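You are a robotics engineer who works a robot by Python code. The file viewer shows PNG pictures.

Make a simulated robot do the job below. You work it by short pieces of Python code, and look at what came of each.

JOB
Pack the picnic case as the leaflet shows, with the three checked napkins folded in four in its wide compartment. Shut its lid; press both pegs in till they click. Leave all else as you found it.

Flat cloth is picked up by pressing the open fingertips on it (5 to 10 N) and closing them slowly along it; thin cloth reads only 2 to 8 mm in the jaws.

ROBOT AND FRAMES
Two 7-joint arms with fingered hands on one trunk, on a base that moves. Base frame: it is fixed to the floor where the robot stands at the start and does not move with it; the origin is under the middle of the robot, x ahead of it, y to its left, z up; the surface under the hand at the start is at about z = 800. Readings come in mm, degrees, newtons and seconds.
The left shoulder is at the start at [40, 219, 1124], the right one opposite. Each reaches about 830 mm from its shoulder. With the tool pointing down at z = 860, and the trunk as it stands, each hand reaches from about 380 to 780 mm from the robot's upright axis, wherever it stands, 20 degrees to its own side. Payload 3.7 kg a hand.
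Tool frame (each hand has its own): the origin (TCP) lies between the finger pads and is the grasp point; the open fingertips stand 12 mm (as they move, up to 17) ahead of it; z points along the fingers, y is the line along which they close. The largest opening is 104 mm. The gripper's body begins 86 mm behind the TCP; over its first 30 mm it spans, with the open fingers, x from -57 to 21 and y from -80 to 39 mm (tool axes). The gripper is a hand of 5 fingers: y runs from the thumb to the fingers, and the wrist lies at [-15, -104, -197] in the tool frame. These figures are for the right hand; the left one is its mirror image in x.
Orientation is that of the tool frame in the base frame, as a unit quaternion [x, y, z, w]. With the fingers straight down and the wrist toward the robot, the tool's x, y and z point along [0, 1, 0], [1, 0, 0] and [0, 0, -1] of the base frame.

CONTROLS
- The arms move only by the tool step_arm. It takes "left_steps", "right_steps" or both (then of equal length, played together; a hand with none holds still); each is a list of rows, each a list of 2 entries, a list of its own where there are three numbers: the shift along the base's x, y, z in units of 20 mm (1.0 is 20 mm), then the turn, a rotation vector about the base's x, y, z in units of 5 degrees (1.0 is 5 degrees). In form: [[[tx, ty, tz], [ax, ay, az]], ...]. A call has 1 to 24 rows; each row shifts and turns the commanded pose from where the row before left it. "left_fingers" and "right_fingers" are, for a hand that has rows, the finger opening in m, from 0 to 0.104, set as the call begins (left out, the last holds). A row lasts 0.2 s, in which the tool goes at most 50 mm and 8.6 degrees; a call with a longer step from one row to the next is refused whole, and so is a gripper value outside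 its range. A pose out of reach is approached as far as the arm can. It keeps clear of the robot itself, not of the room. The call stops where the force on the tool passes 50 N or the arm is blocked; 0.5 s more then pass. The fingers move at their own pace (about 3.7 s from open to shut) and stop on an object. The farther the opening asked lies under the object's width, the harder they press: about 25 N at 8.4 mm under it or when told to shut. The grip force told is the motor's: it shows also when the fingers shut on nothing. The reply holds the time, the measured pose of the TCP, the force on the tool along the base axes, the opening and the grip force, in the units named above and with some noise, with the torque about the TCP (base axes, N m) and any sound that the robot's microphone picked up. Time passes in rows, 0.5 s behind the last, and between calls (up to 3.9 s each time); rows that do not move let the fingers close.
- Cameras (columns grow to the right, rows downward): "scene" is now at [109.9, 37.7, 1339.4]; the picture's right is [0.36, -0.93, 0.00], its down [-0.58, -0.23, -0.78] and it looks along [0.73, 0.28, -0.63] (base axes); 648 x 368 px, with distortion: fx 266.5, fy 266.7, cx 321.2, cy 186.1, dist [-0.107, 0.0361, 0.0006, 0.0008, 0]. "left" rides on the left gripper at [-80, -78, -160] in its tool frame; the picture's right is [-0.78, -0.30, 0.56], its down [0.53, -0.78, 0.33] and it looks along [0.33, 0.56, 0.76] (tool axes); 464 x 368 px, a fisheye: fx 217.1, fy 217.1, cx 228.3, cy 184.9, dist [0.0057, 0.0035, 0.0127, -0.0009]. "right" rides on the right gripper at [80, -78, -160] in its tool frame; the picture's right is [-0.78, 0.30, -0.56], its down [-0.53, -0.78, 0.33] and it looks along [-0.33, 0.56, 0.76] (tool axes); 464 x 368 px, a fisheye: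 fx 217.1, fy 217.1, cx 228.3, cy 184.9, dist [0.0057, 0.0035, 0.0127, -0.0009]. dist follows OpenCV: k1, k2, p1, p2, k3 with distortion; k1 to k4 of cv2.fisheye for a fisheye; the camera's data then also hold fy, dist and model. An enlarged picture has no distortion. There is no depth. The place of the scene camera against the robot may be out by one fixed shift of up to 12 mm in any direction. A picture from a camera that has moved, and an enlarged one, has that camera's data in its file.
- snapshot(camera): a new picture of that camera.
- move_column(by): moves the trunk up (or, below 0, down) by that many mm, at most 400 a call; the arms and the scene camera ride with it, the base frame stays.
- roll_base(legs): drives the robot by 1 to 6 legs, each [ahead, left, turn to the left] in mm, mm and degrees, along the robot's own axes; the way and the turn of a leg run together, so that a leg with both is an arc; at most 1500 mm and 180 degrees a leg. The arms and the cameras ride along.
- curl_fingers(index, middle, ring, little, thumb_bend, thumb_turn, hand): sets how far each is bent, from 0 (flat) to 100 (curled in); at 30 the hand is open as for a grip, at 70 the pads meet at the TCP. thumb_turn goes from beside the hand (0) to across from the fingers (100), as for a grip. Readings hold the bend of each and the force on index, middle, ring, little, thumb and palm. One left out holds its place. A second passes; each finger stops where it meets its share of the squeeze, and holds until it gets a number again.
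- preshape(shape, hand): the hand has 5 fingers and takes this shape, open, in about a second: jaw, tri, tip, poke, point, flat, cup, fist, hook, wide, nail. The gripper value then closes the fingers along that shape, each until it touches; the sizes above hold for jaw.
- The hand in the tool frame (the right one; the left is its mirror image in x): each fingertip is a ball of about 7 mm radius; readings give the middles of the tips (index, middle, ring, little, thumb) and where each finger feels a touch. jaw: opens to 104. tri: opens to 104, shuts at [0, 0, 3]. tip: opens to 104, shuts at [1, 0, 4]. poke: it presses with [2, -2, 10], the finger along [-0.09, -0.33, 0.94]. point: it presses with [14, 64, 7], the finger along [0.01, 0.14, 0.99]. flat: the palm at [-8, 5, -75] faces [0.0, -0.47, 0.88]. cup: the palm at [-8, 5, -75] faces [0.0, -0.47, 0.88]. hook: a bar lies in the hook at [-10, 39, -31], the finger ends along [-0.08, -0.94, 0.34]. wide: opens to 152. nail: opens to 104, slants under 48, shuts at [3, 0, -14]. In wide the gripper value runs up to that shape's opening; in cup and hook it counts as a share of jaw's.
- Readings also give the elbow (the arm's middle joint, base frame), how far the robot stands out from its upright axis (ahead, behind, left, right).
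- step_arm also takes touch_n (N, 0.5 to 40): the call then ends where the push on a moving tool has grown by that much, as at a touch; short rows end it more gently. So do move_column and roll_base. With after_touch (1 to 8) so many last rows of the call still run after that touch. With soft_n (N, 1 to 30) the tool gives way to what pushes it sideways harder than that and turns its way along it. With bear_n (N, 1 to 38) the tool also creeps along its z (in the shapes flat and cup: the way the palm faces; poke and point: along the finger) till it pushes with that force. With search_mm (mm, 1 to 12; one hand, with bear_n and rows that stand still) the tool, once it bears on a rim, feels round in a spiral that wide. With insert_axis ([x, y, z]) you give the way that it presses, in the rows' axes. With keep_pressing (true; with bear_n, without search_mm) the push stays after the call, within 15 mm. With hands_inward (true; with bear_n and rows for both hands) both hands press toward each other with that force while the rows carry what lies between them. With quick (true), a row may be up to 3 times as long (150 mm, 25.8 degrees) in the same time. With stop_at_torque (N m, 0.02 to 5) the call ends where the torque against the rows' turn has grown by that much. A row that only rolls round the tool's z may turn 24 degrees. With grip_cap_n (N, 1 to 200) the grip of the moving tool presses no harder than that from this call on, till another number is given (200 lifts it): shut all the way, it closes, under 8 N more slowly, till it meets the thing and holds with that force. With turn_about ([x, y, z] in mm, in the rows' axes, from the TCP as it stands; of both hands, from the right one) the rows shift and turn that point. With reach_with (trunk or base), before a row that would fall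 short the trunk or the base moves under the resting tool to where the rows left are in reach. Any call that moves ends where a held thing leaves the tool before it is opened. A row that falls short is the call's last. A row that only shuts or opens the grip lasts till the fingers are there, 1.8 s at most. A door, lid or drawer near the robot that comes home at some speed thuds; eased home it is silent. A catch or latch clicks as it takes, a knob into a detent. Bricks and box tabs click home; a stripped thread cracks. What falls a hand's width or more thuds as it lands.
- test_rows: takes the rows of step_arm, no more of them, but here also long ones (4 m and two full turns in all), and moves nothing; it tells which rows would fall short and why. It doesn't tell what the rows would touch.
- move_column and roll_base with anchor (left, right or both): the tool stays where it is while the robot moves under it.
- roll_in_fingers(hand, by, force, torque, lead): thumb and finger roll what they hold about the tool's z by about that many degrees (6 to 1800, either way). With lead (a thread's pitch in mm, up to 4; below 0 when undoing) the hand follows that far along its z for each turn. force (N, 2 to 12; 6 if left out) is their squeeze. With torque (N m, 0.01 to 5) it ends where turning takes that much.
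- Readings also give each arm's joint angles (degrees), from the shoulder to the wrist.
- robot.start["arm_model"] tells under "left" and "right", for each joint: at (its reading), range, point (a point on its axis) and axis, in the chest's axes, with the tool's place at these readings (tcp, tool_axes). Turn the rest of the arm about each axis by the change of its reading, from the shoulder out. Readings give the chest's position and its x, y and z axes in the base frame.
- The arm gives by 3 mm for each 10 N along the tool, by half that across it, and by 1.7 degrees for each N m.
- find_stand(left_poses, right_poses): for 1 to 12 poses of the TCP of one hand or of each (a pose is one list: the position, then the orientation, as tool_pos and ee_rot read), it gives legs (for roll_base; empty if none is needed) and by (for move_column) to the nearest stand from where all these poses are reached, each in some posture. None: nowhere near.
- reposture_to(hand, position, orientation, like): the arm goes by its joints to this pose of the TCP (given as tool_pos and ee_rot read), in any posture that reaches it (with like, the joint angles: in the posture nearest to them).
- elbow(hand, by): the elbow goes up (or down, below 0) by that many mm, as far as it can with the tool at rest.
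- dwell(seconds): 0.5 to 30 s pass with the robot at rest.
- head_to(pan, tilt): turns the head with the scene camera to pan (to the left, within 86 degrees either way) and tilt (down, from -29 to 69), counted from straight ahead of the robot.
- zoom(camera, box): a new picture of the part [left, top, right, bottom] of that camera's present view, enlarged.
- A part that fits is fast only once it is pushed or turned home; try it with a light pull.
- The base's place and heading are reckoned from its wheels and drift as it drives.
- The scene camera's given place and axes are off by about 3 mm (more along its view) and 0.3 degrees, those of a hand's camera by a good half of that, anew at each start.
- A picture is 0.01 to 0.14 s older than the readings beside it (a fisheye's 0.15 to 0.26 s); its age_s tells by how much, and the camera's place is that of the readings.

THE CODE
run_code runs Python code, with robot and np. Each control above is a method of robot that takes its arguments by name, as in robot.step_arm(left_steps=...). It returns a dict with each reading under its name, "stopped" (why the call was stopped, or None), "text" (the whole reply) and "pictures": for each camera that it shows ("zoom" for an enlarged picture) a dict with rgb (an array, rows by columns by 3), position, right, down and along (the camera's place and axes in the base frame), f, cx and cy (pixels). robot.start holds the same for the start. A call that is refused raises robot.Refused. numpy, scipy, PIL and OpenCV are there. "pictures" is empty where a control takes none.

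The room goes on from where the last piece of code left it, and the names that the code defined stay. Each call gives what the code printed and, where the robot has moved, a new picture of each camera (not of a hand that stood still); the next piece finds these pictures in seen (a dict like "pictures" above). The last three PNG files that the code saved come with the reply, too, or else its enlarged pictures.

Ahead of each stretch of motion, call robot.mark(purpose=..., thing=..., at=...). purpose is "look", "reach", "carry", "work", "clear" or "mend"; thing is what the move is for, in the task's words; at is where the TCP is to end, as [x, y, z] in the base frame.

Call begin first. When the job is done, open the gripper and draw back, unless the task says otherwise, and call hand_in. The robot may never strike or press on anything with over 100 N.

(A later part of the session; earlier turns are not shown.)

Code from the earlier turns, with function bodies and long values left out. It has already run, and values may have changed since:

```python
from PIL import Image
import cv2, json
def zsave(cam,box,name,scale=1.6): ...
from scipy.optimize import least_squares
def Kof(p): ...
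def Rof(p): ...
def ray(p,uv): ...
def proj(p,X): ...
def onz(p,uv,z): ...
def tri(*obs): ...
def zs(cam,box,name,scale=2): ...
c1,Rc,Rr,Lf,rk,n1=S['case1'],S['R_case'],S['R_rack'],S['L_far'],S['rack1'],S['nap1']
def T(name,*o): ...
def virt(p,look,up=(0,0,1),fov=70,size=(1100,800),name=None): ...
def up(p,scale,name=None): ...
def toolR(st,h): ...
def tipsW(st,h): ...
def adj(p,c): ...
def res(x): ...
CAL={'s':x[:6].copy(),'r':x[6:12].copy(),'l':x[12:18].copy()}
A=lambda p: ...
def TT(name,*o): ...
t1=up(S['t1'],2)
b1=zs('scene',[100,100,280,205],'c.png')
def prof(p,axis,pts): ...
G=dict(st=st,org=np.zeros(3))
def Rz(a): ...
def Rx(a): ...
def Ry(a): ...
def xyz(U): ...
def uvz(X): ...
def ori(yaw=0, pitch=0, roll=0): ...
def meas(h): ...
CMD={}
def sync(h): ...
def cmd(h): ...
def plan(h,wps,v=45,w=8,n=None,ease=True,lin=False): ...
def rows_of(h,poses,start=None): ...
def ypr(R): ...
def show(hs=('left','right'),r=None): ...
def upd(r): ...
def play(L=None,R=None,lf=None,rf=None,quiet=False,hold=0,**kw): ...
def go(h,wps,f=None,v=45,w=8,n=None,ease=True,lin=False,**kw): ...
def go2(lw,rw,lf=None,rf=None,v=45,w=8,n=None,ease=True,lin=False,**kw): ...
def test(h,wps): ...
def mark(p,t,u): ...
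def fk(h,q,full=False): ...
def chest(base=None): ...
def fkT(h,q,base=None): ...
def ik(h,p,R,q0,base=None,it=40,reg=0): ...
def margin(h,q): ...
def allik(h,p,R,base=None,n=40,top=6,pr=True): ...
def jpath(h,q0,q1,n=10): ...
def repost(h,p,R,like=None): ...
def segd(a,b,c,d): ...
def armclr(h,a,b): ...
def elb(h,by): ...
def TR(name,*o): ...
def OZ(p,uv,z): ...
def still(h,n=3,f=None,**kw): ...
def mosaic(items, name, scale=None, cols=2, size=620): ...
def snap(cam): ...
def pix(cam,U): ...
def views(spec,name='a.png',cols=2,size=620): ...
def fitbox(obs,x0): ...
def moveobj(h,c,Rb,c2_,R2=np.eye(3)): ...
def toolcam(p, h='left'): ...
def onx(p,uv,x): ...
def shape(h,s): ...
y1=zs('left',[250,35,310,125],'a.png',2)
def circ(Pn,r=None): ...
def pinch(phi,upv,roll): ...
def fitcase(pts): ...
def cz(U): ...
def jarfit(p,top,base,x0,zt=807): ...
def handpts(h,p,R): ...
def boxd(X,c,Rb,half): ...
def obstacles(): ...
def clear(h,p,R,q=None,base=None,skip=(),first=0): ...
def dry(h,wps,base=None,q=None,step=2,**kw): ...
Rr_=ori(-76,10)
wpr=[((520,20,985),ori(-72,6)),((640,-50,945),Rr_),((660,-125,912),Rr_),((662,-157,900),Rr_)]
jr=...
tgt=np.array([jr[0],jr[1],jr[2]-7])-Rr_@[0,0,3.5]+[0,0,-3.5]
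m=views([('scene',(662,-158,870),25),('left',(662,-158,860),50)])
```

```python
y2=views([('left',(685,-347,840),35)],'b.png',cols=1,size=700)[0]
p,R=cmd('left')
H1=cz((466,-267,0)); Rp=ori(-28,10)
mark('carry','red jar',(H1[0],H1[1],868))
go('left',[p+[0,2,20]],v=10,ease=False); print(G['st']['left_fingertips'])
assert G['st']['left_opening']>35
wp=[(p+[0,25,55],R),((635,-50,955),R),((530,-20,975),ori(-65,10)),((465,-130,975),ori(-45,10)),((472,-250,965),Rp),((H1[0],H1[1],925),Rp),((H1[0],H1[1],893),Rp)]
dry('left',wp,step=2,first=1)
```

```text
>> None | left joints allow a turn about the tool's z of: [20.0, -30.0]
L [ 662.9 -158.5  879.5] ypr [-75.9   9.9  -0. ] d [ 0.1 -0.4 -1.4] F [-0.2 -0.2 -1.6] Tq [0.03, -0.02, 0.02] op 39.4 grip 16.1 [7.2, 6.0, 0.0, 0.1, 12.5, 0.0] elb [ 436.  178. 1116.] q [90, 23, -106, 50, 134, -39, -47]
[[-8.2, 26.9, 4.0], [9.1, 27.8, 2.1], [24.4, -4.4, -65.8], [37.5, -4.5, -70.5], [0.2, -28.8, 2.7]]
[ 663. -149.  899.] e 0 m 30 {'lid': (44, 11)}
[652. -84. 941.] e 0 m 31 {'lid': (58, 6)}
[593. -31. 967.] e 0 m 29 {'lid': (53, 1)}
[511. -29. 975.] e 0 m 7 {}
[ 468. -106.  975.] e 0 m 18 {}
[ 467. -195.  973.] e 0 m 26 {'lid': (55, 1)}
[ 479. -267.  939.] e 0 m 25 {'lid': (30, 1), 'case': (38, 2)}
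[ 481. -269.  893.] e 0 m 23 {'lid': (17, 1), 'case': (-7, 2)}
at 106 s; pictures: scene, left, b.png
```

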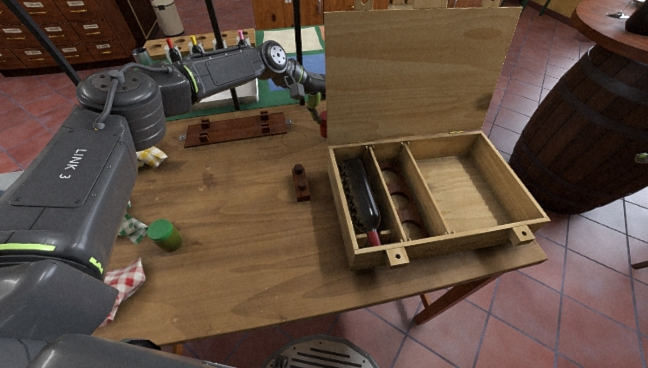

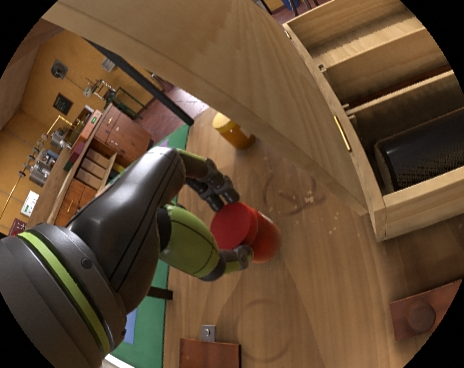

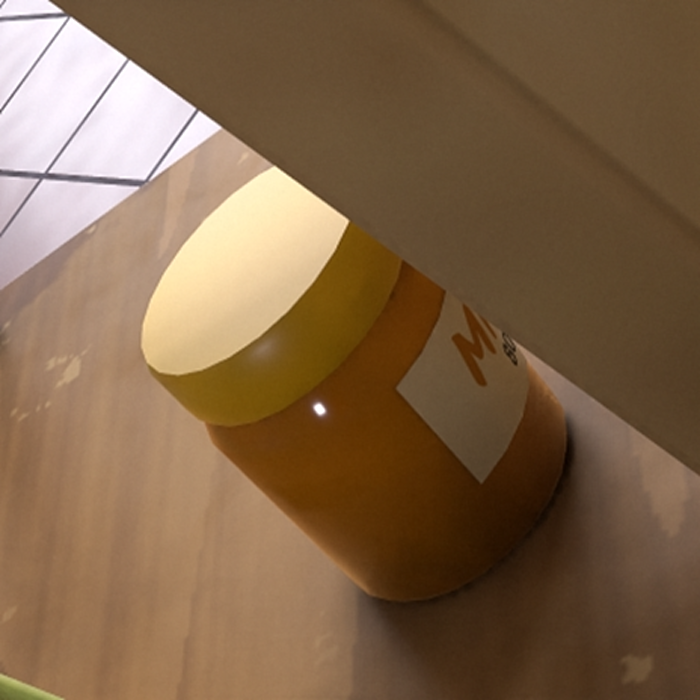

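```python
jy=jarfit(y2,[(142,335),(160,372),(200,370),(290,305),(345,222),(272,168),(190,240)],[(385,600),(430,598),(500,560),(560,480),(566,425)],(690,-352))
wp[-1]=((H1[0]-1,H1[1],902),Rp)
go('left',wp,v=40)
print(G['st']['left_fingertips'])
m=views([('scene',(H1[0],H1[1],860),30),('left',(H1[0],H1[1],855),55),('right',(H1[0],H1[1],880),40)],cols=2)
```

```text
jar [ 684.6 -344.2  867.7   21.4   22.3] [ 0.1  0.2  0.3 -0.4 -0.3  0.2 -0.5  0.2 -0.3 -0.1  0.2  0.4  0.4]
>> None | left joints allow a turn about the tool's z of: [50.0, -80.0]
L [ 479.9 -269.5  901.5] ypr [-28.1   9.8   0.2] d [ 0.  -0.5 -0.5] F [-0.3 -0.2 -1.5] Tq [0.03, -0.02, 0.03] op 38.3 grip 15.6 [8.0, 6.5, 0.0, 0.1, 13.9, 0.0] elb [ 409.   80. 1189.] q [104, 4, -114, 91, 52, -64, 98]
[[-8.2, 26.9, 4.0], [9.1, 28.2, 4.6], [24.4, -4.4, -65.8], [37.5, -4.5, -70.5], [-1.4, -28.0, 2.9]]
at 110 s; pictures: scene, left, a.png
```

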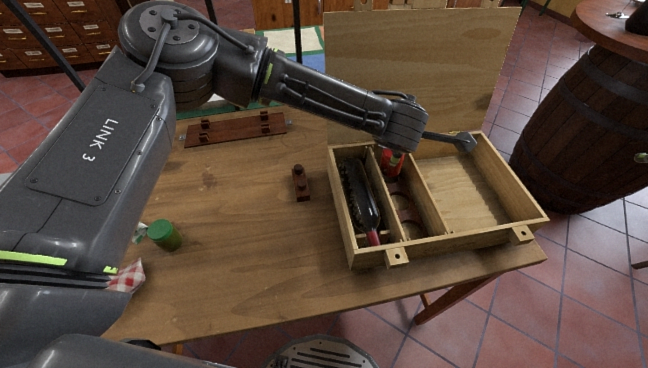

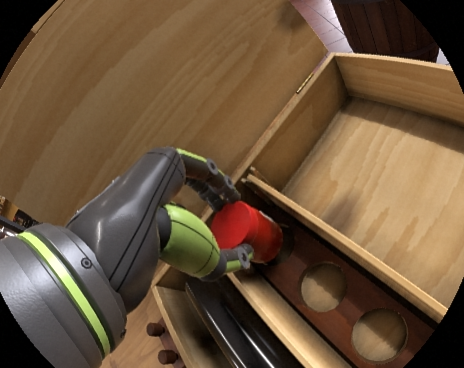

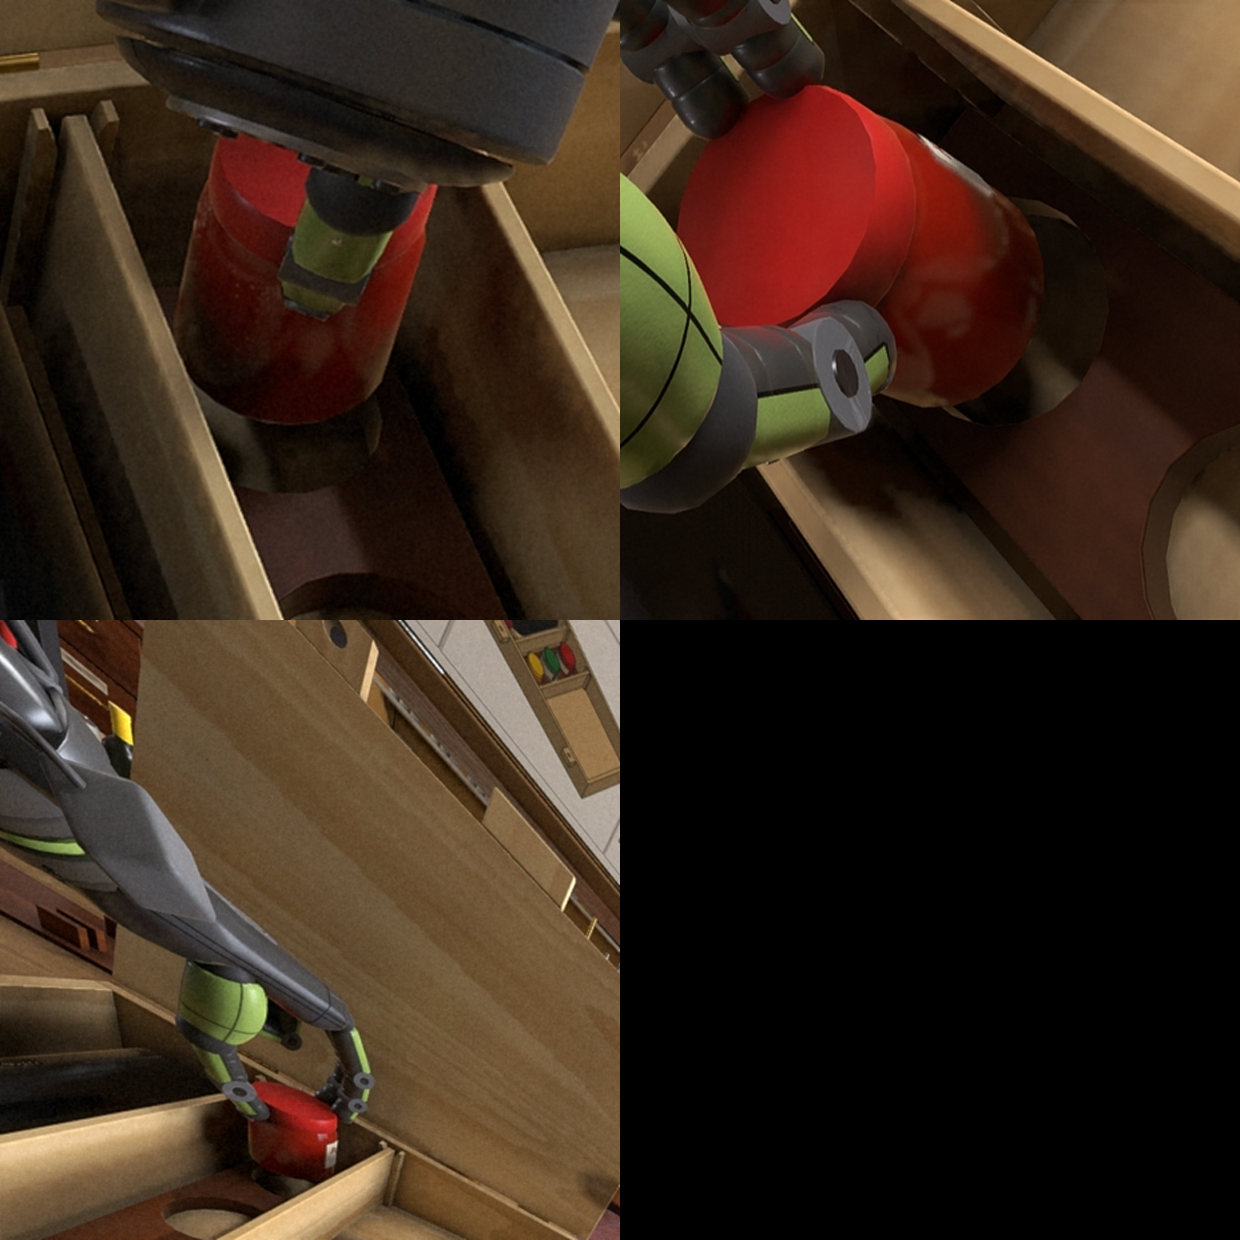

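```python
def circ(Pn,r=None):
    Pn=np.array(Pn)[:,:2]; f=lambda x:np.linalg.norm(Pn-x[:2],axis=1)-(r or x[2])
    n=len(Pn); A_=np.c_[2*Pn,np.ones(n)]; c=np.linalg.lstsq(A_,(Pn**2).sum(1),rcond=None)[0]
    s=least_squares(f,np.r_[c[:2],np.sqrt(c[2]+c[:2]@c[:2])]); return s.x.round(1),np.round(f(s.x),1)
for z in (826,829): print('hole hand',z,circ(OZ(m[1],[(945,410),(990,424),(1050,410),(1098,355),(1109,295),(1085,235),(1030,200)],z)))
print('foot hand',circ(OZ(m[1],[(920,405),(950,405),(1005,378),(1037,320),(1043,270),(1025,215)],850),22.5))
print('top hand',circ(OZ(m[1],[(680,215),(730,120),(815,85),(868,135),(873,210),(820,300),(760,325)],908.5)))
print('hole scene',circ(OZ(m[0],[(240,487),(290,493),(345,478),(378,445),(381,410)],829),25.5))
print('foot scene',circ(OZ(m[0],[(190,375),(235,412),(295,424),(350,410),(383,378)],850),22.5))
h=views([('left',cz((350,-267,829)),70)],'b.png',cols=1,size=900)[0]
```

```text
hole hand 826 (array([ 477.2, -273.7,   25.4]), array([ 0.2, -0.2, -0.1,  0. ,  0.2, -0.1, -0. ]))
hole hand 829 (array([ 475.5, -273.9,   25.1]), array([ 0.2, -0.2, -0.1,  0. ,  0.2, -0.1, -0. ]))
foot hand (array([ 475.4, -270.6,   23.9]), array([ 0.5,  0.2,  0.1, -0.6, -0.2,  1. ]))
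top hand (array([ 475.9, -269.4,   21.4]), array([-0.1, -0.1,  0.5, -0.4, -0.1,  0.3, -0. ]))
hole scene (array([ 478.9, -267.8,   27. ]), array([ 0.5, -0.1, -0.5,  0.2,  0.3]))
foot scene (array([ 479.2, -265.7,   24.1]), array([ 0.7,  0.3, -0.4, -0.4,  1.1]))
at 110 s; pictures: b.png
```

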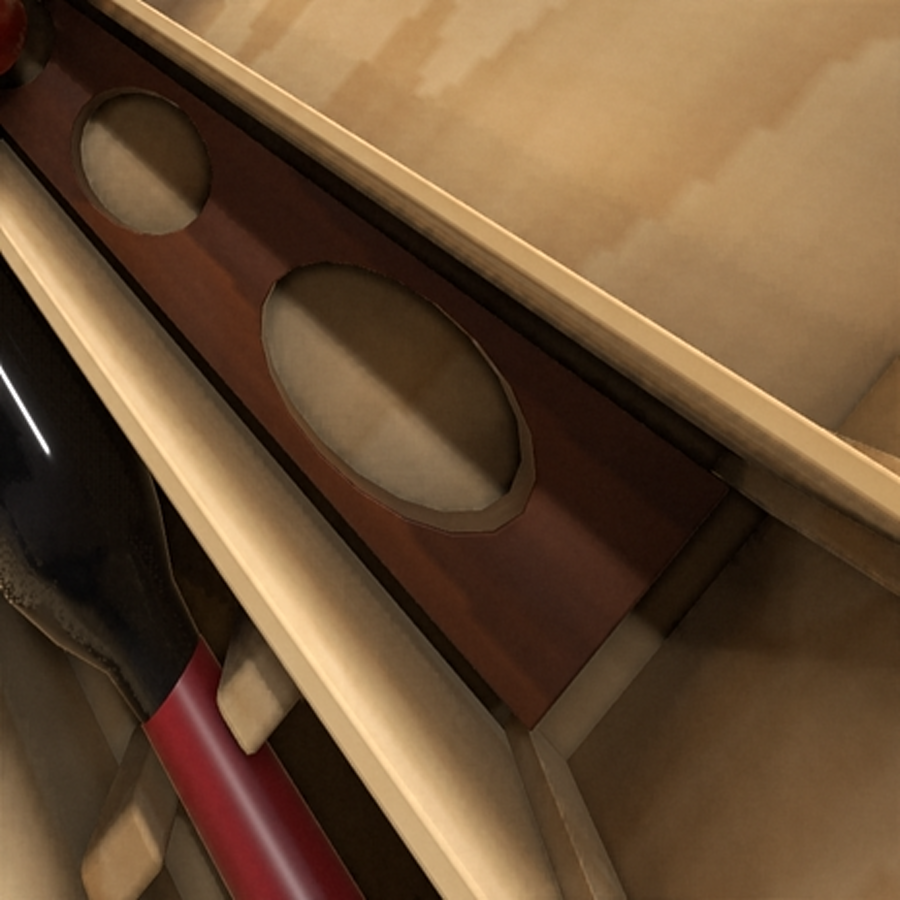

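```python
p,R=cmd('left')
go('left',[p+[0.5,-2.8,-10],p+[0.5,-2.8,-42]],v=4.5,ease=False,lin=True,touch_n=4)
m=views([('scene',(H1[0],H1[1],850),30),('left',(H1[0],H1[1],845),55)],cols=2)
```

```text
>> stopped in row 10 (left hand): the force on the tool changed by as much as was asked; the commanded pose now lies on the row's line, as far along as the tool got | left joints allow a turn about the tool's z of: [50.0, -80.0] | stopped in row 10 (left hand): the force on the tool changed by as much as was asked; the commanded pose now lies on the row's line, as far along as the tool got
L [ 480.6 -272.3  866.6] ypr [-28.1   9.8   0.2] d [0. 0. 0.] F [-0.2 -0.8  0.6] Tq [0.04, -0.05, 0.04] op 37.8 grip 16.3 [8.2, 7.4, 0.0, 0.1, 13.9, 0.1] elb [ 410.   73. 1163.] q [99, 3, -116, 89, 48, -63, 100]
at 113 s; pictures: scene, left, a.png
```

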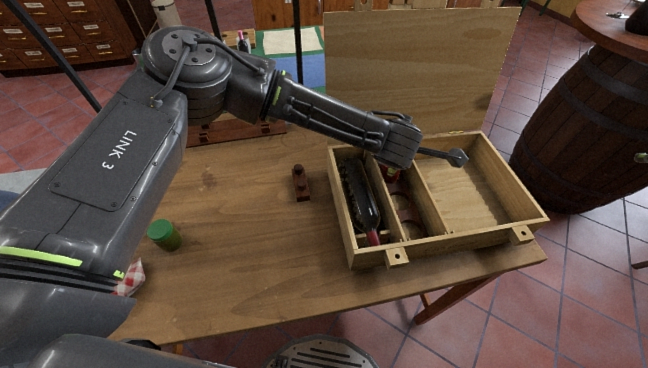

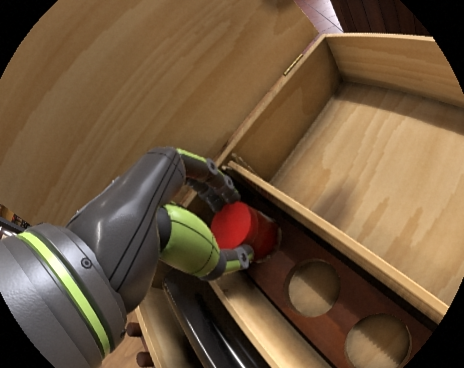

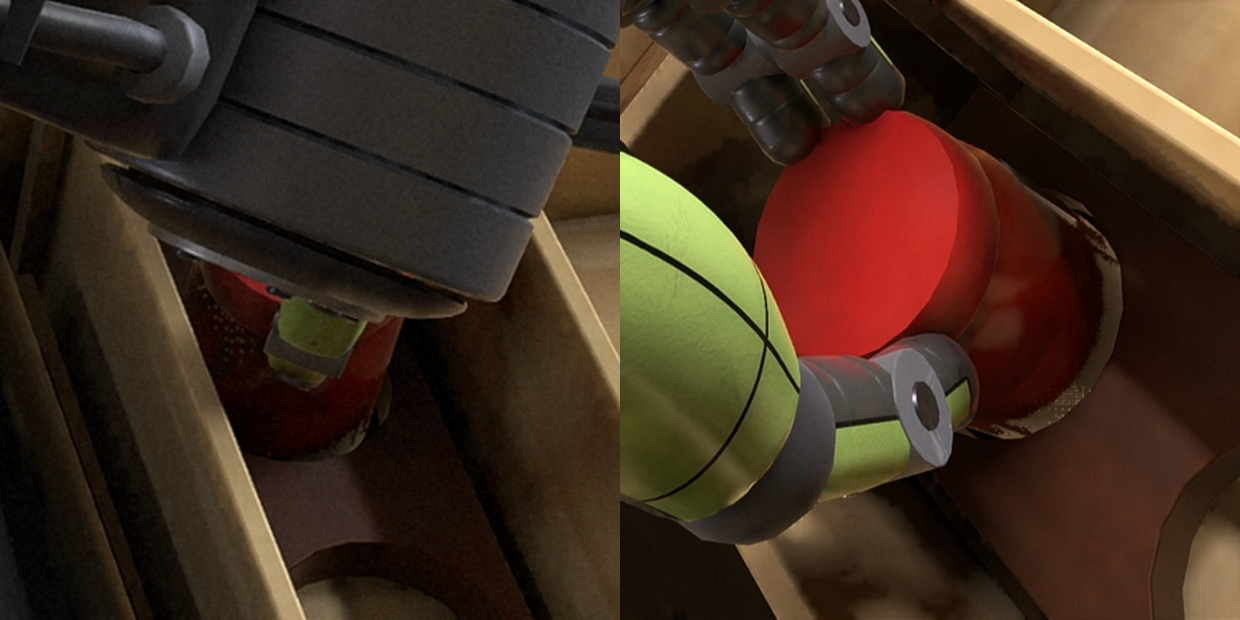

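```python
p,R=cmd('left')
mark('clear','red jar',p+[0,0,70])
still('left',2,f=52,quiet=True)
go('left',[p+[0,0,30]],v=15,ease=False,quiet=True)
Rg=ori(-35,3)
mark('reach','green jar',(407,242.5,862))
wp=[(p+[-10,5,75],R),((440,-120,965),ori(-30,8)),((420,120,955),Rg),((408,232,925),Rg),((407,242,902),Rg)]
go('left',wp,f=70)
m=views([('scene',(407,242,860),25),('left',(407,242,855),55)])
```

```text
>> None | left joints allow a turn about the tool's z of: [50.0, -80.0]
>> None | left joints allow a turn about the tool's z of: [50.0, -80.0]
>> None | left hand out of reach, approached as far as the arm can: row 10 (row 10: joint 4 at its end (1 is at the shoulder); short by 34.0 mm and 1.0 degrees) | left joints allow a turn about the tool's z of: [230.0, 0.0]
L [426.9  51.8 959.9] ypr [-33.8   4.4  -0.2] d [  19.9 -190.2   57.9] F [-0.3 -0.1 -0.2] Tq [0.02, -0.03, 0.02] op 71.3 grip 0.1 [0.0, 0.1, 0.1, 0.1, 0.1, 0.0] elb [ 325.  423. 1182.] q [124, 71, -120, 144, 60, -64, 69]
at 118 s; pictures: scene, left, a.png
```

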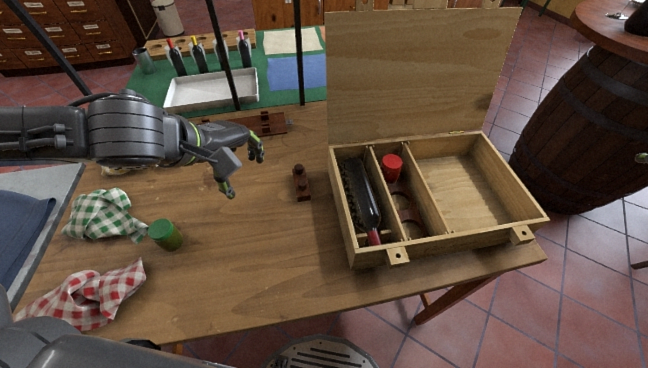

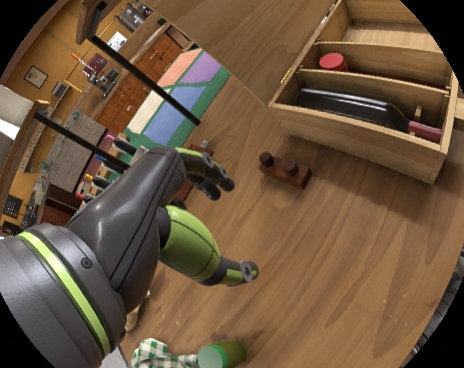

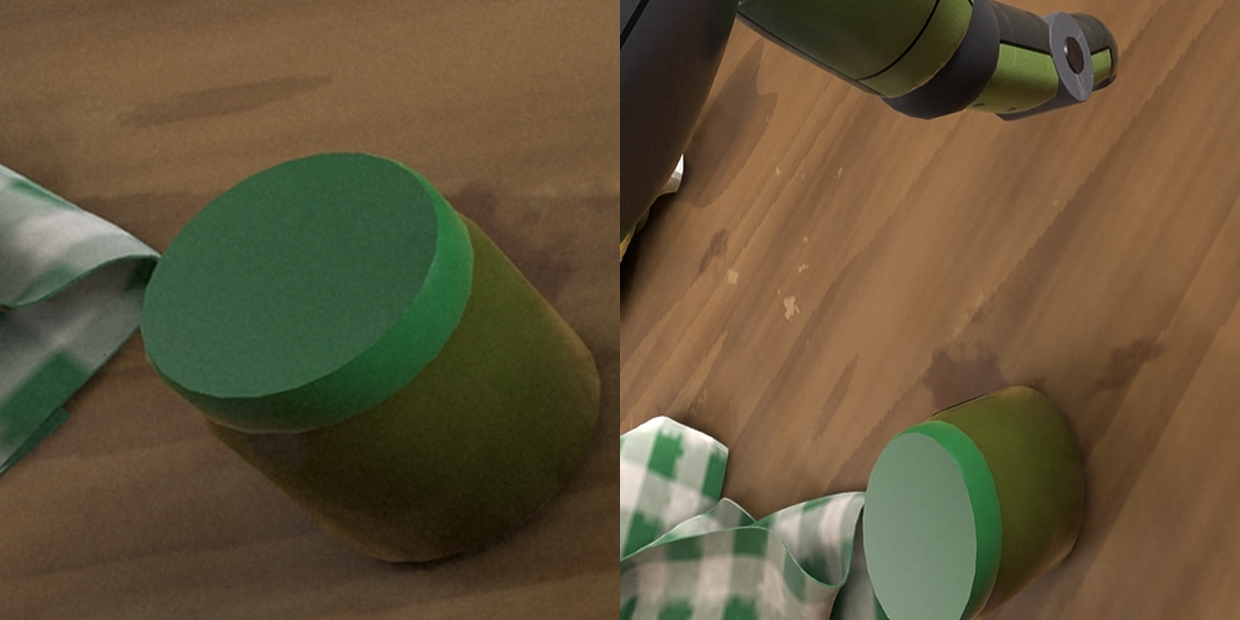

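```python
def truecmd(h):
    # the robot's own commanded pose, read from a test of a still row
    r=robot.test_rows(**{h+'_steps':[[[0,0,0],[0,0,0]]]})
    k=[k for k in r if 'fingertips' in k][0]; W=np.array(r[k]); return uvz(W).mean(0)-uvz(tipsW(G['st'],h)).mean(0)
print(truecmd('left'))
sync('left')
def play(L=None,R=None,lf=None,rf=None,quiet=False,hold=0,check=True,**kw):
    P_={h:list(p) for h,p in (('left',L),('right',R)) if p}
    N=max(len(p) for p in P_.values())+hold
    for h in P_: P_[h]+= [P_[h][-1]]*(N-len(P_[h]))
    if check and N>3:
        idx=np.unique(np.linspace(0,N-1,min(N,24)).round().astype(int))
        t=robot.test_rows(**{h+'_steps':rows_of(h,[P_[h][i] for i in idx]) for h in P_})
        if 'fall short' in t['text']:
            print([l for l in t['text'].split('\n') if 'fall short' in l],'of',len(idx)); raise RuntimeError('would fall short')
    nch=int(np.ceil(N/24)); cuts=np.linspace(0,N,nch+1).round().astype(int)
    for a,b in zip(cuts[:-1],cuts[1:]):
        args=dict(kw)
        for h in P_:
            args[h+'_steps']=rows_of(h,P_[h][a:b]); f=lf if h=='left' else rf
            if f is not None and a==0: args[h+'_fingers']=f/1000
        r=upd(robot.step_arm(**args))
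        if 'out of reach' in r['text'] and not r['stopped']: r['stopped']='short'
        for h in P_: CMD[h]=(xyz(P_[h][b-1][0]),G['RT']@P_[h][b-1][1])
        if r['stopped'] or any(k in kw for k in('bear_n','soft_n')):
            for h in P_: sync(h)
        if r['stopped']: break
    if not quiet: show(list(P_))
    return r
KNOWN=('time','left_','right_','trunk travel','robot x','stands out','chest','head pan','left joints allow','right joints allow')
Rg=ori(-80,3)
wp=[((430,130,950),ori(-65,3)),((412,228,925),Rg),((407,242,902),Rg)]
go('left',wp,f=70)
m=views([('scene',(407,242,860),25),('left',(407,242,855),55)])
```

```text
[ 0.8  0.2 -0.8]
L [407.7 242.4 901.2] ypr [-79.7   2.6   0.3] d [ 0.7  0.4 -0.8] F [-0.1 -0.2 -0.2] Tq [0.01, -0.02, 0.01] op 71.3 grip 0.0 [0.0, 0.0, 0.0, 0.0, 0.1, 0.1] elb [ 148.  495. 1043.] q [128, 114, -122, 122, 108, -73, -49]
at 121 s; pictures: scene, left, a.png
```

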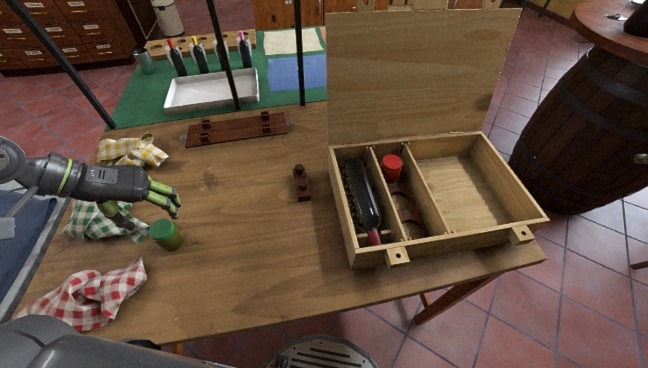

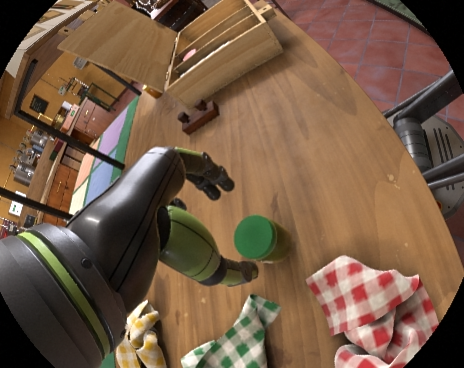

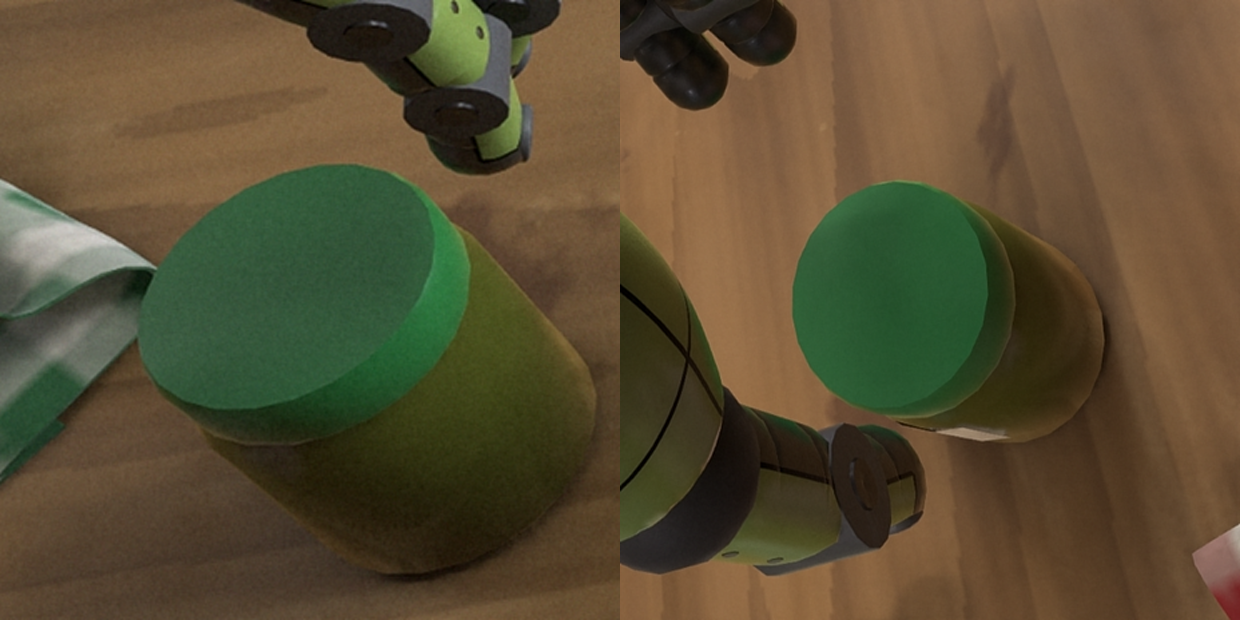

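```python
jg=jarfit(m[1],[(793,300),(815,380),(880,415),(955,382),(986,300),(965,212),(895,181),(825,215)],[(985,442),(1030,440),(1080,402),(1103,340),(1090,282)],(407,242))
tgt=np.array([jg[0],jg[1],jg[2]-5.5]); print(tgt)
assert np.linalg.norm(tgt[:2]-[407,242])<8
go('left',[tgt+[0,0,22],tgt+[0,0,0.5]],f=62,v=14,quiet=True)
still('left',3,f=0,grip_cap_n=16); print(G['st']['left_fingertips'])
zpick=meas('left')[0][2]
p,R=cmd('left')
H2=cz((389.5,-267,0))+[0,-3,0]; Rp=ori(-18,3)
mark('carry','green jar',(H2[0],H2[1],868))
go('left',[p+[0,0,20]],v=10,ease=False)
assert G['st']['left_opening']>35
wp=[(p+[15,-25,70],R),((455,60,965),ori(-70,3)),((440,-130,972),ori(-45,3)),((408,-250,965),ori(-22,3)),((H2[0],H2[1],930),Rp),((H2[0],H2[1],902),Rp)]
go('left',wp,v=42)
m=views([('scene',(H2[0],H2[1],860),30),('left',(H2[0],H2[1],850),55)],cols=2)
```

```text
jar [407.8 246.6 865.9  22.8  23.9] [-0.6  0.2  0.5  0.2 -1.   0.1  0.  -0.   0.4 -0.1 -0.6  0.2  0.9  0.6]
[407.8 246.6 860.4]
L [408.9 246.5 860.5] ypr [-79.6   2.6   0.4] d [ 1.1 -0.1 -0.4] F [ 0.5 -0.1  0.1] Tq [0.05, 0.01, 0.0] op 38.3 grip 16.6 [7.5, 6.9, 0.0, 0.0, 14.7, 0.0] elb [ 142.  494. 1038.] q [127, 115, -129, 120, 106, -68, -54]
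[[-9.1, 26.1, 4.8], [8.4, 26.8, 3.8], [24.0, -6.5, -62.9], [36.1, -6.7, -67.7], [0.0, -28.9, 2.6]]
L [408.3 246.5 880.1] ypr [-79.6   2.6   0.4] d [ 0.5 -0.1 -0.8] F [ 0.1  0.1 -1.8] Tq [-0.02, 0.04, -0.01] op 38.2 grip 16.2 [7.6, 6.7, 0.0, 0.0, 14.4, 0.0] elb [ 144.  496. 1041.] q [127, 115, -125, 121, 107, -71, -52]
L [ 405.3 -269.   900.9] ypr [-17.8   2.7   0.2] d [ 0.9 -0.  -1.1] F [ 0.  -0.2 -1.5] Tq [0.04, 0.0, 0.01] op 37.3 grip 16.2 [7.8, 6.8, 0.0, 0.1, 14.7, 0.0] elb [ 397.   47. 1178.] q [101, -2, -106, 94, 60, -80, 106]
at 129 s; pictures: scene, left, a.png
```

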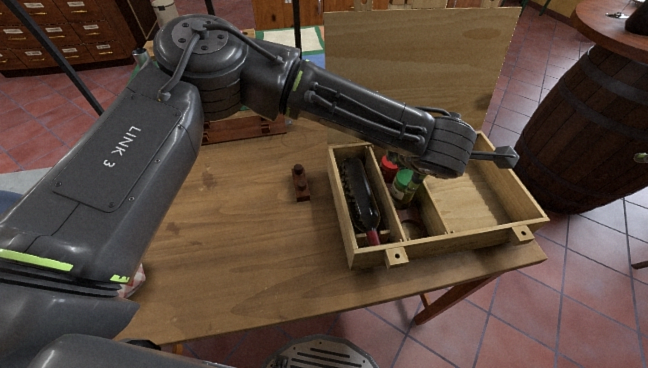

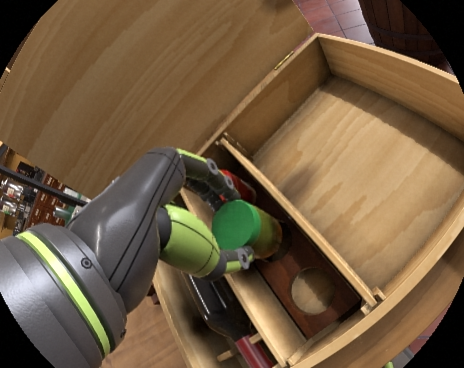

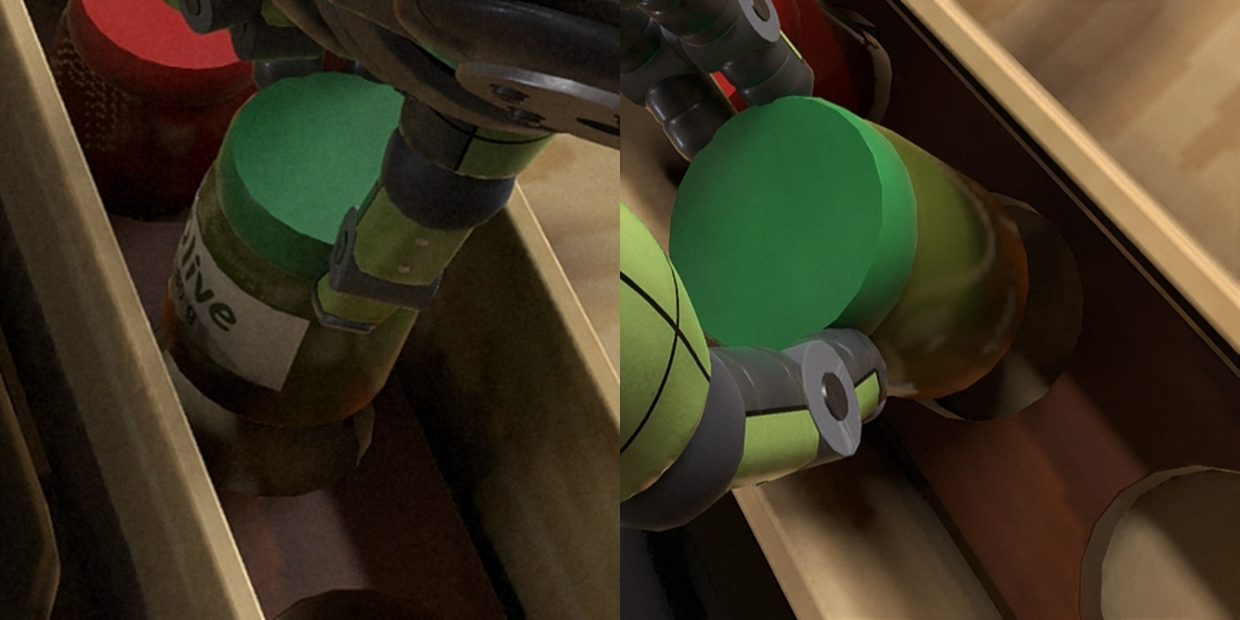

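```python
hh=circ(OZ(m[1],[(920,398),(960,419),(1010,418),(1065,370),(1083,300),(1060,232),(1010,198)],826)); 
fh=circ(OZ(m[1],[(900,397),(935,398),(985,372),(1020,320),(1027,265),(1005,212)],848),23.3)
hs=circ(OZ(m[0],[(222,488),(270,497),(325,487),(360,460),(374,410)],829),26.3)
fs=circ(OZ(m[0],[(168,350),(195,395),(250,420),(300,426),(355,413),(385,385)],851),23.3)
print(hh,fh,hs,fs,sep='\n')
d=((hh[0]-fh[0])[:2]+(hs[0]-fs[0])[:2])/2; print(d)
assert np.linalg.norm(d)<5
p,R=cmd('left')
go('left',[p+[d[0],d[1],-10],p+[d[0],d[1],-43]],v=4.5,ease=False,lin=True,touch_n=4)
m=views([('scene',(H2[0],H2[1],850),30),('left',(H2[0],H2[1],845),55)],cols=2)
```

```text
(array([ 399.8, -271.5,   25.1]), array([-0.3,  0.1,  0.5, -0.2, -0.3,  0.2,  0.1]))
(array([ 401.7, -270.2,   24. ]), array([ 0.4,  0.1, -0.4, -0.2,  0.3,  0.2]))
(array([ 403.9, -264.7,   26.3]), array([ 0., -0., -0.,  0., -0.]))
(array([ 403.6, -264.3,   24.5]), array([ 0.2,  1. , -0.4, -0.8,  0.1,  1. ]))
[-0.8 -0.8]
>> stopped in row 10 (left hand): the force on the tool changed by as much as was asked; the commanded pose now lies on the row's line, as far along as the tool got | stopped in row 10 (left hand): the force on the tool changed by as much as was asked; the commanded pose now lies on the row's line, as far along as the tool got
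L [ 405.2 -270.3  865.4] ypr [-17.9   2.6   0.1] d [0. 0. 0.] F [ 0.6 -0.2 -0.6] Tq [0.03, -0.0, 0.01] op 37.3 grip 16.2 [8.0, 7.0, 0.1, 0.1, 14.5, 0.0] elb [ 403.   49. 1127.] q [93, -1, -104, 92, 52, -84, 104]
at 132 s; pictures: scene, left, a.png
```

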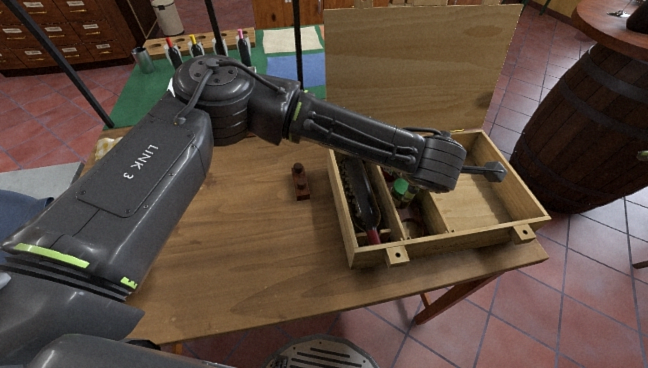

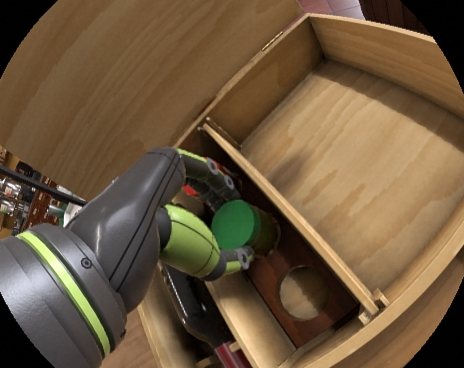

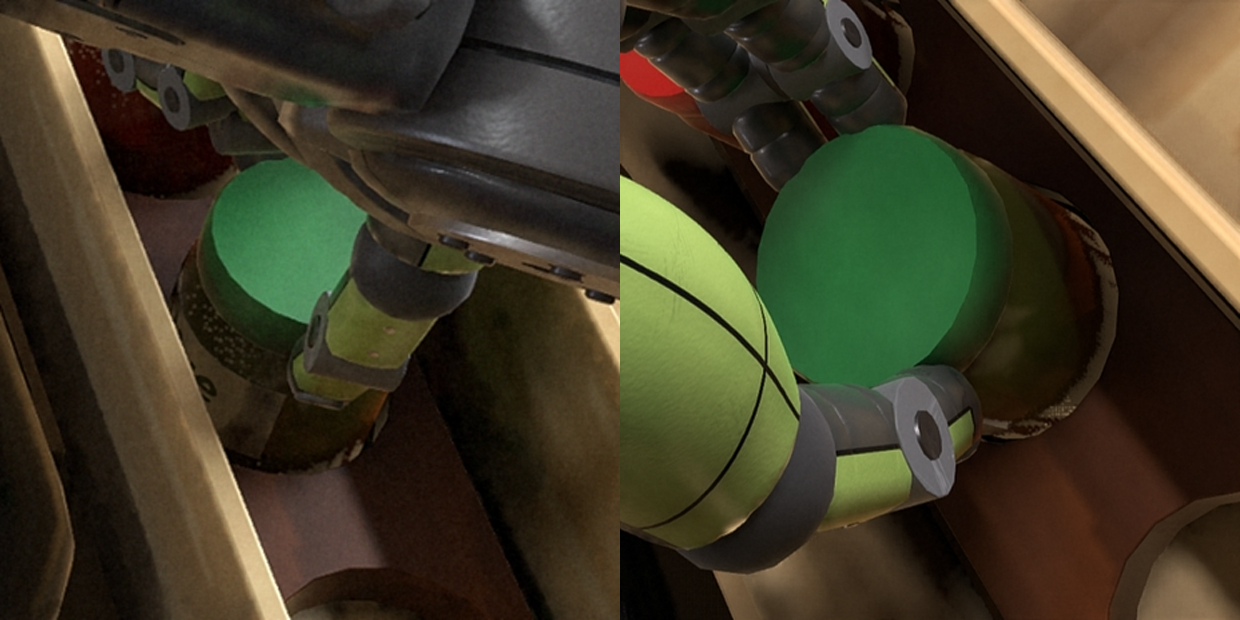

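```python
Y=np.array([685,-345,848.])
def sideR(head,slope):
    # fingers point along heading `head`, `slope` degrees below level; pinch line level; camera on top (left hand)
    z=Rz(head)@np.array([np.cos(np.radians(slope)),0,-np.sin(np.radians(slope))]); y=Rz(head)@np.array([0,1,0.]); return np.stack([np.cross(y,z),y,z],1)
qL=np.array(G['st']['left_joint angles'])
res_=[]
for base in [(3,1,-21.5),(3,1,-45),(3,1,-60),(20,-40,-45),(20,-40,-60),(20,-100,-50),(20,0,-75),(20,60,-70)]:
    best=[]
    for head in(-125,-115,-105,-95):
        for slope in(25,40):
            R=sideR(head,slope)
            for q0 in ([90,20,-100,40,130,-40,-100],[70,30,-60,40,100,-50,-60],[100,10,-130,40,140,-40,-100]):
                q,e=ik('left',Y,R,q0,base,it=60)
                if e<1:
                    c=clear('left',Y,R,q,base,skip=('table',)); best.append((min([v[0] for v in c.values()]+[60]),round(margin('left',q)),head,slope,q.round().astype(int).tolist(),c))
    best.sort(key=lambda t:-min(t[0],t[1]*2.5)); print(base); [print('    ',b) for b in best[:3]]
p,R=cmd('left')
mark('clear','green jar',p+[0,60,100])
still('left',2,f=51,quiet=True)
go('left',[p+[0,0,30]],v=15,ease=False,quiet=True)
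```

```text
(3, 1, -21.5)
(3, 1, -45)
     (29, 13, -115, 25, [62, 34, -71, 39, 151, -25, -11], {'lid': (29, 19)})
     (26, 37, -115, 25, [55, 30, -48, 39, 121, -30, 0], {'lid': (26, 19), 'case': (55, 19), 'pegs': (58, 18)})
     (15, 17, -125, 40, [73, 29, -87, 27, 147, -37, -11], {'lid': (15, 19)})
(3, 1, -60)
     (50, 30, -125, 25, [43, 51, -39, 47, 134, -39, -8], {'lid': (50, 19)})
     (39, 33, -115, 25, [38, 56, -43, 62, 131, -20, 5], {'lid': (39, 19)})
     (31, 48, -125, 40, [51, 56, -53, 56, 116, -33, 10], {'lid': (31, 19)})
(20, -40, -45)
     (43, 37, -125, 25, [54, 34, -45, 39, 126, -44, -9], {'lid': (43, 18)})
     (35, 44, -115, 25, [49, 41, -50, 56, 120, -25, 8], {'lid': (35, 19), 'pegs': (58, 18)})
     (46, 11, -125, 25, [61, 38, -70, 39, 153, -39, -17], {'lid': (46, 18)})
(20, -40, -60)
     (56, 24, -125, 25, [32, 59, -36, 60, 140, -34, -8], {'lid': (56, 19)})
     (42, 26, -115, 25, [27, 64, -39, 73, 138, -16, 2], {'lid': (42, 20)})
     (36, 45, -125, 40, [43, 65, -52, 69, 119, -28, 12], {'lid': (36, 19)})
(20, -100, -50)
     (49, 30, -125, 25, [40, 52, -40, 57, 134, -40, -8], {'lid': (49, 19)})
     (36, 33, -115, 25, [35, 57, -43, 70, 131, -22, 3], {'lid': (36, 19)})
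     (30, 48, -125, 40, [48, 58, -53, 66, 116, -34, 9], {'lid': (30, 19)})
(20, 0, -75)
     (38, 21, -125, 40, [4, 81, -24, 74, 143, -19, -1], {'lid': (38, 19)})
     (60, 14, -125, 25, [-4, 68, -5, 67, 150, -30, -13], {})
     (38, 14, -125, 40, [10, 83, -32, 74, 150, -18, -6], {'lid': (38, 19)})
(20, 60, -70)
     (60, 23, -125, 25, [34, 59, -36, 54, 141, -30, -8], {})
     (60, 21, -125, 25, [34, 60, -38, 54, 143, -30, -9], {})
     (45, 25, -115, 25, [29, 64, -40, 67, 139, -11, 4], {'lid': (45, 20)})
at 134 s; pictures: scene, left
```

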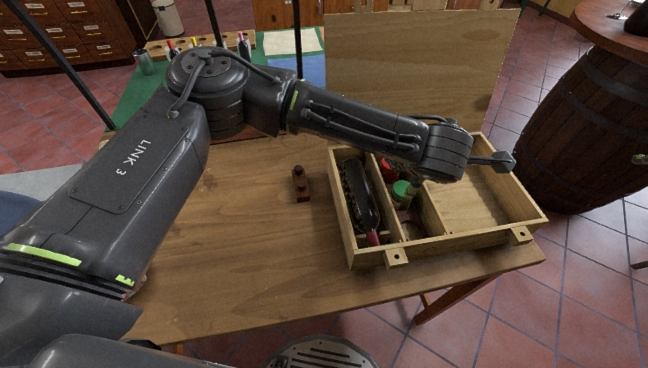

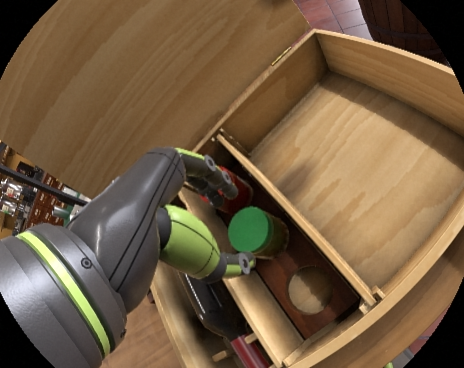

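```python
def A(p):
    c=CAL['s'].copy(); c[:3]=Rz(p.get('hd',0))@c[:3]; return adj(p,c)
def hd(): return G['st']['robot x, y, heading'][2]
_zs=zs
def zs(cam,box,name,scale=2):
    p=_zs(cam,box,name,scale); p['cam']=cam[0]; p['hd']=hd(); return p
def snap(cam):
    p=dict(robot.snapshot(camera=cam)['pictures'][cam]); p['cam']=cam[0]; p['hd']=hd(); return p
_mosaic=mosaic
def mosaic(items,name,scale=None,cols=2,size=620):
    ps=_mosaic(items,name,scale,cols,size)
    for p in ps: p['hd']=hd()
    return ps
def PJ(p,U): return proj(A(p) if p['cam']=='s' else p,xyz(U))
def ortho(ps,u0,u1,v0,v1,z=807,res=1.0):
    # top view: picture up = +u, picture left = +v
    uu=np.arange(u1,u0,-1/res); vv=np.arange(v1,v0,-1/res); Vg,Ug=np.meshgrid(vv,uu)
    X=np.c_[Ug.ravel(),Vg.ravel(),np.full(Ug.size,z)]; out=np.zeros(Ug.shape+(3,),np.uint8)
    for p in ps:
        uv=PJ(p,X).reshape(Ug.shape+(2,)).astype(np.float32); H,W=p['rgb'].shape[:2]
        ok=(uv[...,0]>1)&(uv[...,0]<W-2)&(uv[...,1]>1)&(uv[...,1]<H-2)&(((xyz(X)-p['position'])@p['along']).reshape(Ug.shape)>10)
        out[ok]=cv2.remap(p['rgb'],uv[...,0],uv[...,1],cv2.INTER_LINEAR)[ok]
    return out
REF=ortho([t1,c1,n1,rk,b1],180,880,-560,560); Image.fromarray(REF).save('a.png')
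p,R=cmd('left'); Rs=sideR(-112,35)
mark('reach','yellow jar',Y)
wp=[(p+[5,10,50],R),((470,-90,975),ori(-30,3,-15)),((610,-10,950),Rs)]
dry('left',wp)
go('left',wp,f=80)
```

```text
[ 406. -269.  915.] e 0 m 23 {'case': (11, 0)}
[ 424. -213.  962.] e 0 m 33 {'case': (59, 0)}
[ 450. -131.  973.] e 0 m 23 {}
[489. -69. 974.] e 0 m 23 {'lid': (49, 1)}
[538. -31. 969.] e 0 m 34 {}
[598. -11. 954.] e 0 m 43 {}
[610. -10. 950.] e 0 m 37 {}
L [608.6 -10.3 949.9] ypr [-22.1   0.4 -55. ] d [-1.4 -0.3 -0.1] F [ 0.4 -0.5 -1. ] Tq [-0.09, 0.01, -0.04] op 82.4 grip 0.1 [0.0, 0.1, 0.0, 0.0, 0.1, 0.0] elb [ 361.  389. 1079.] q [72, 63, -79, 89, 123, -30, 20]
at 138 s; pictures: scene, left, a.png
```

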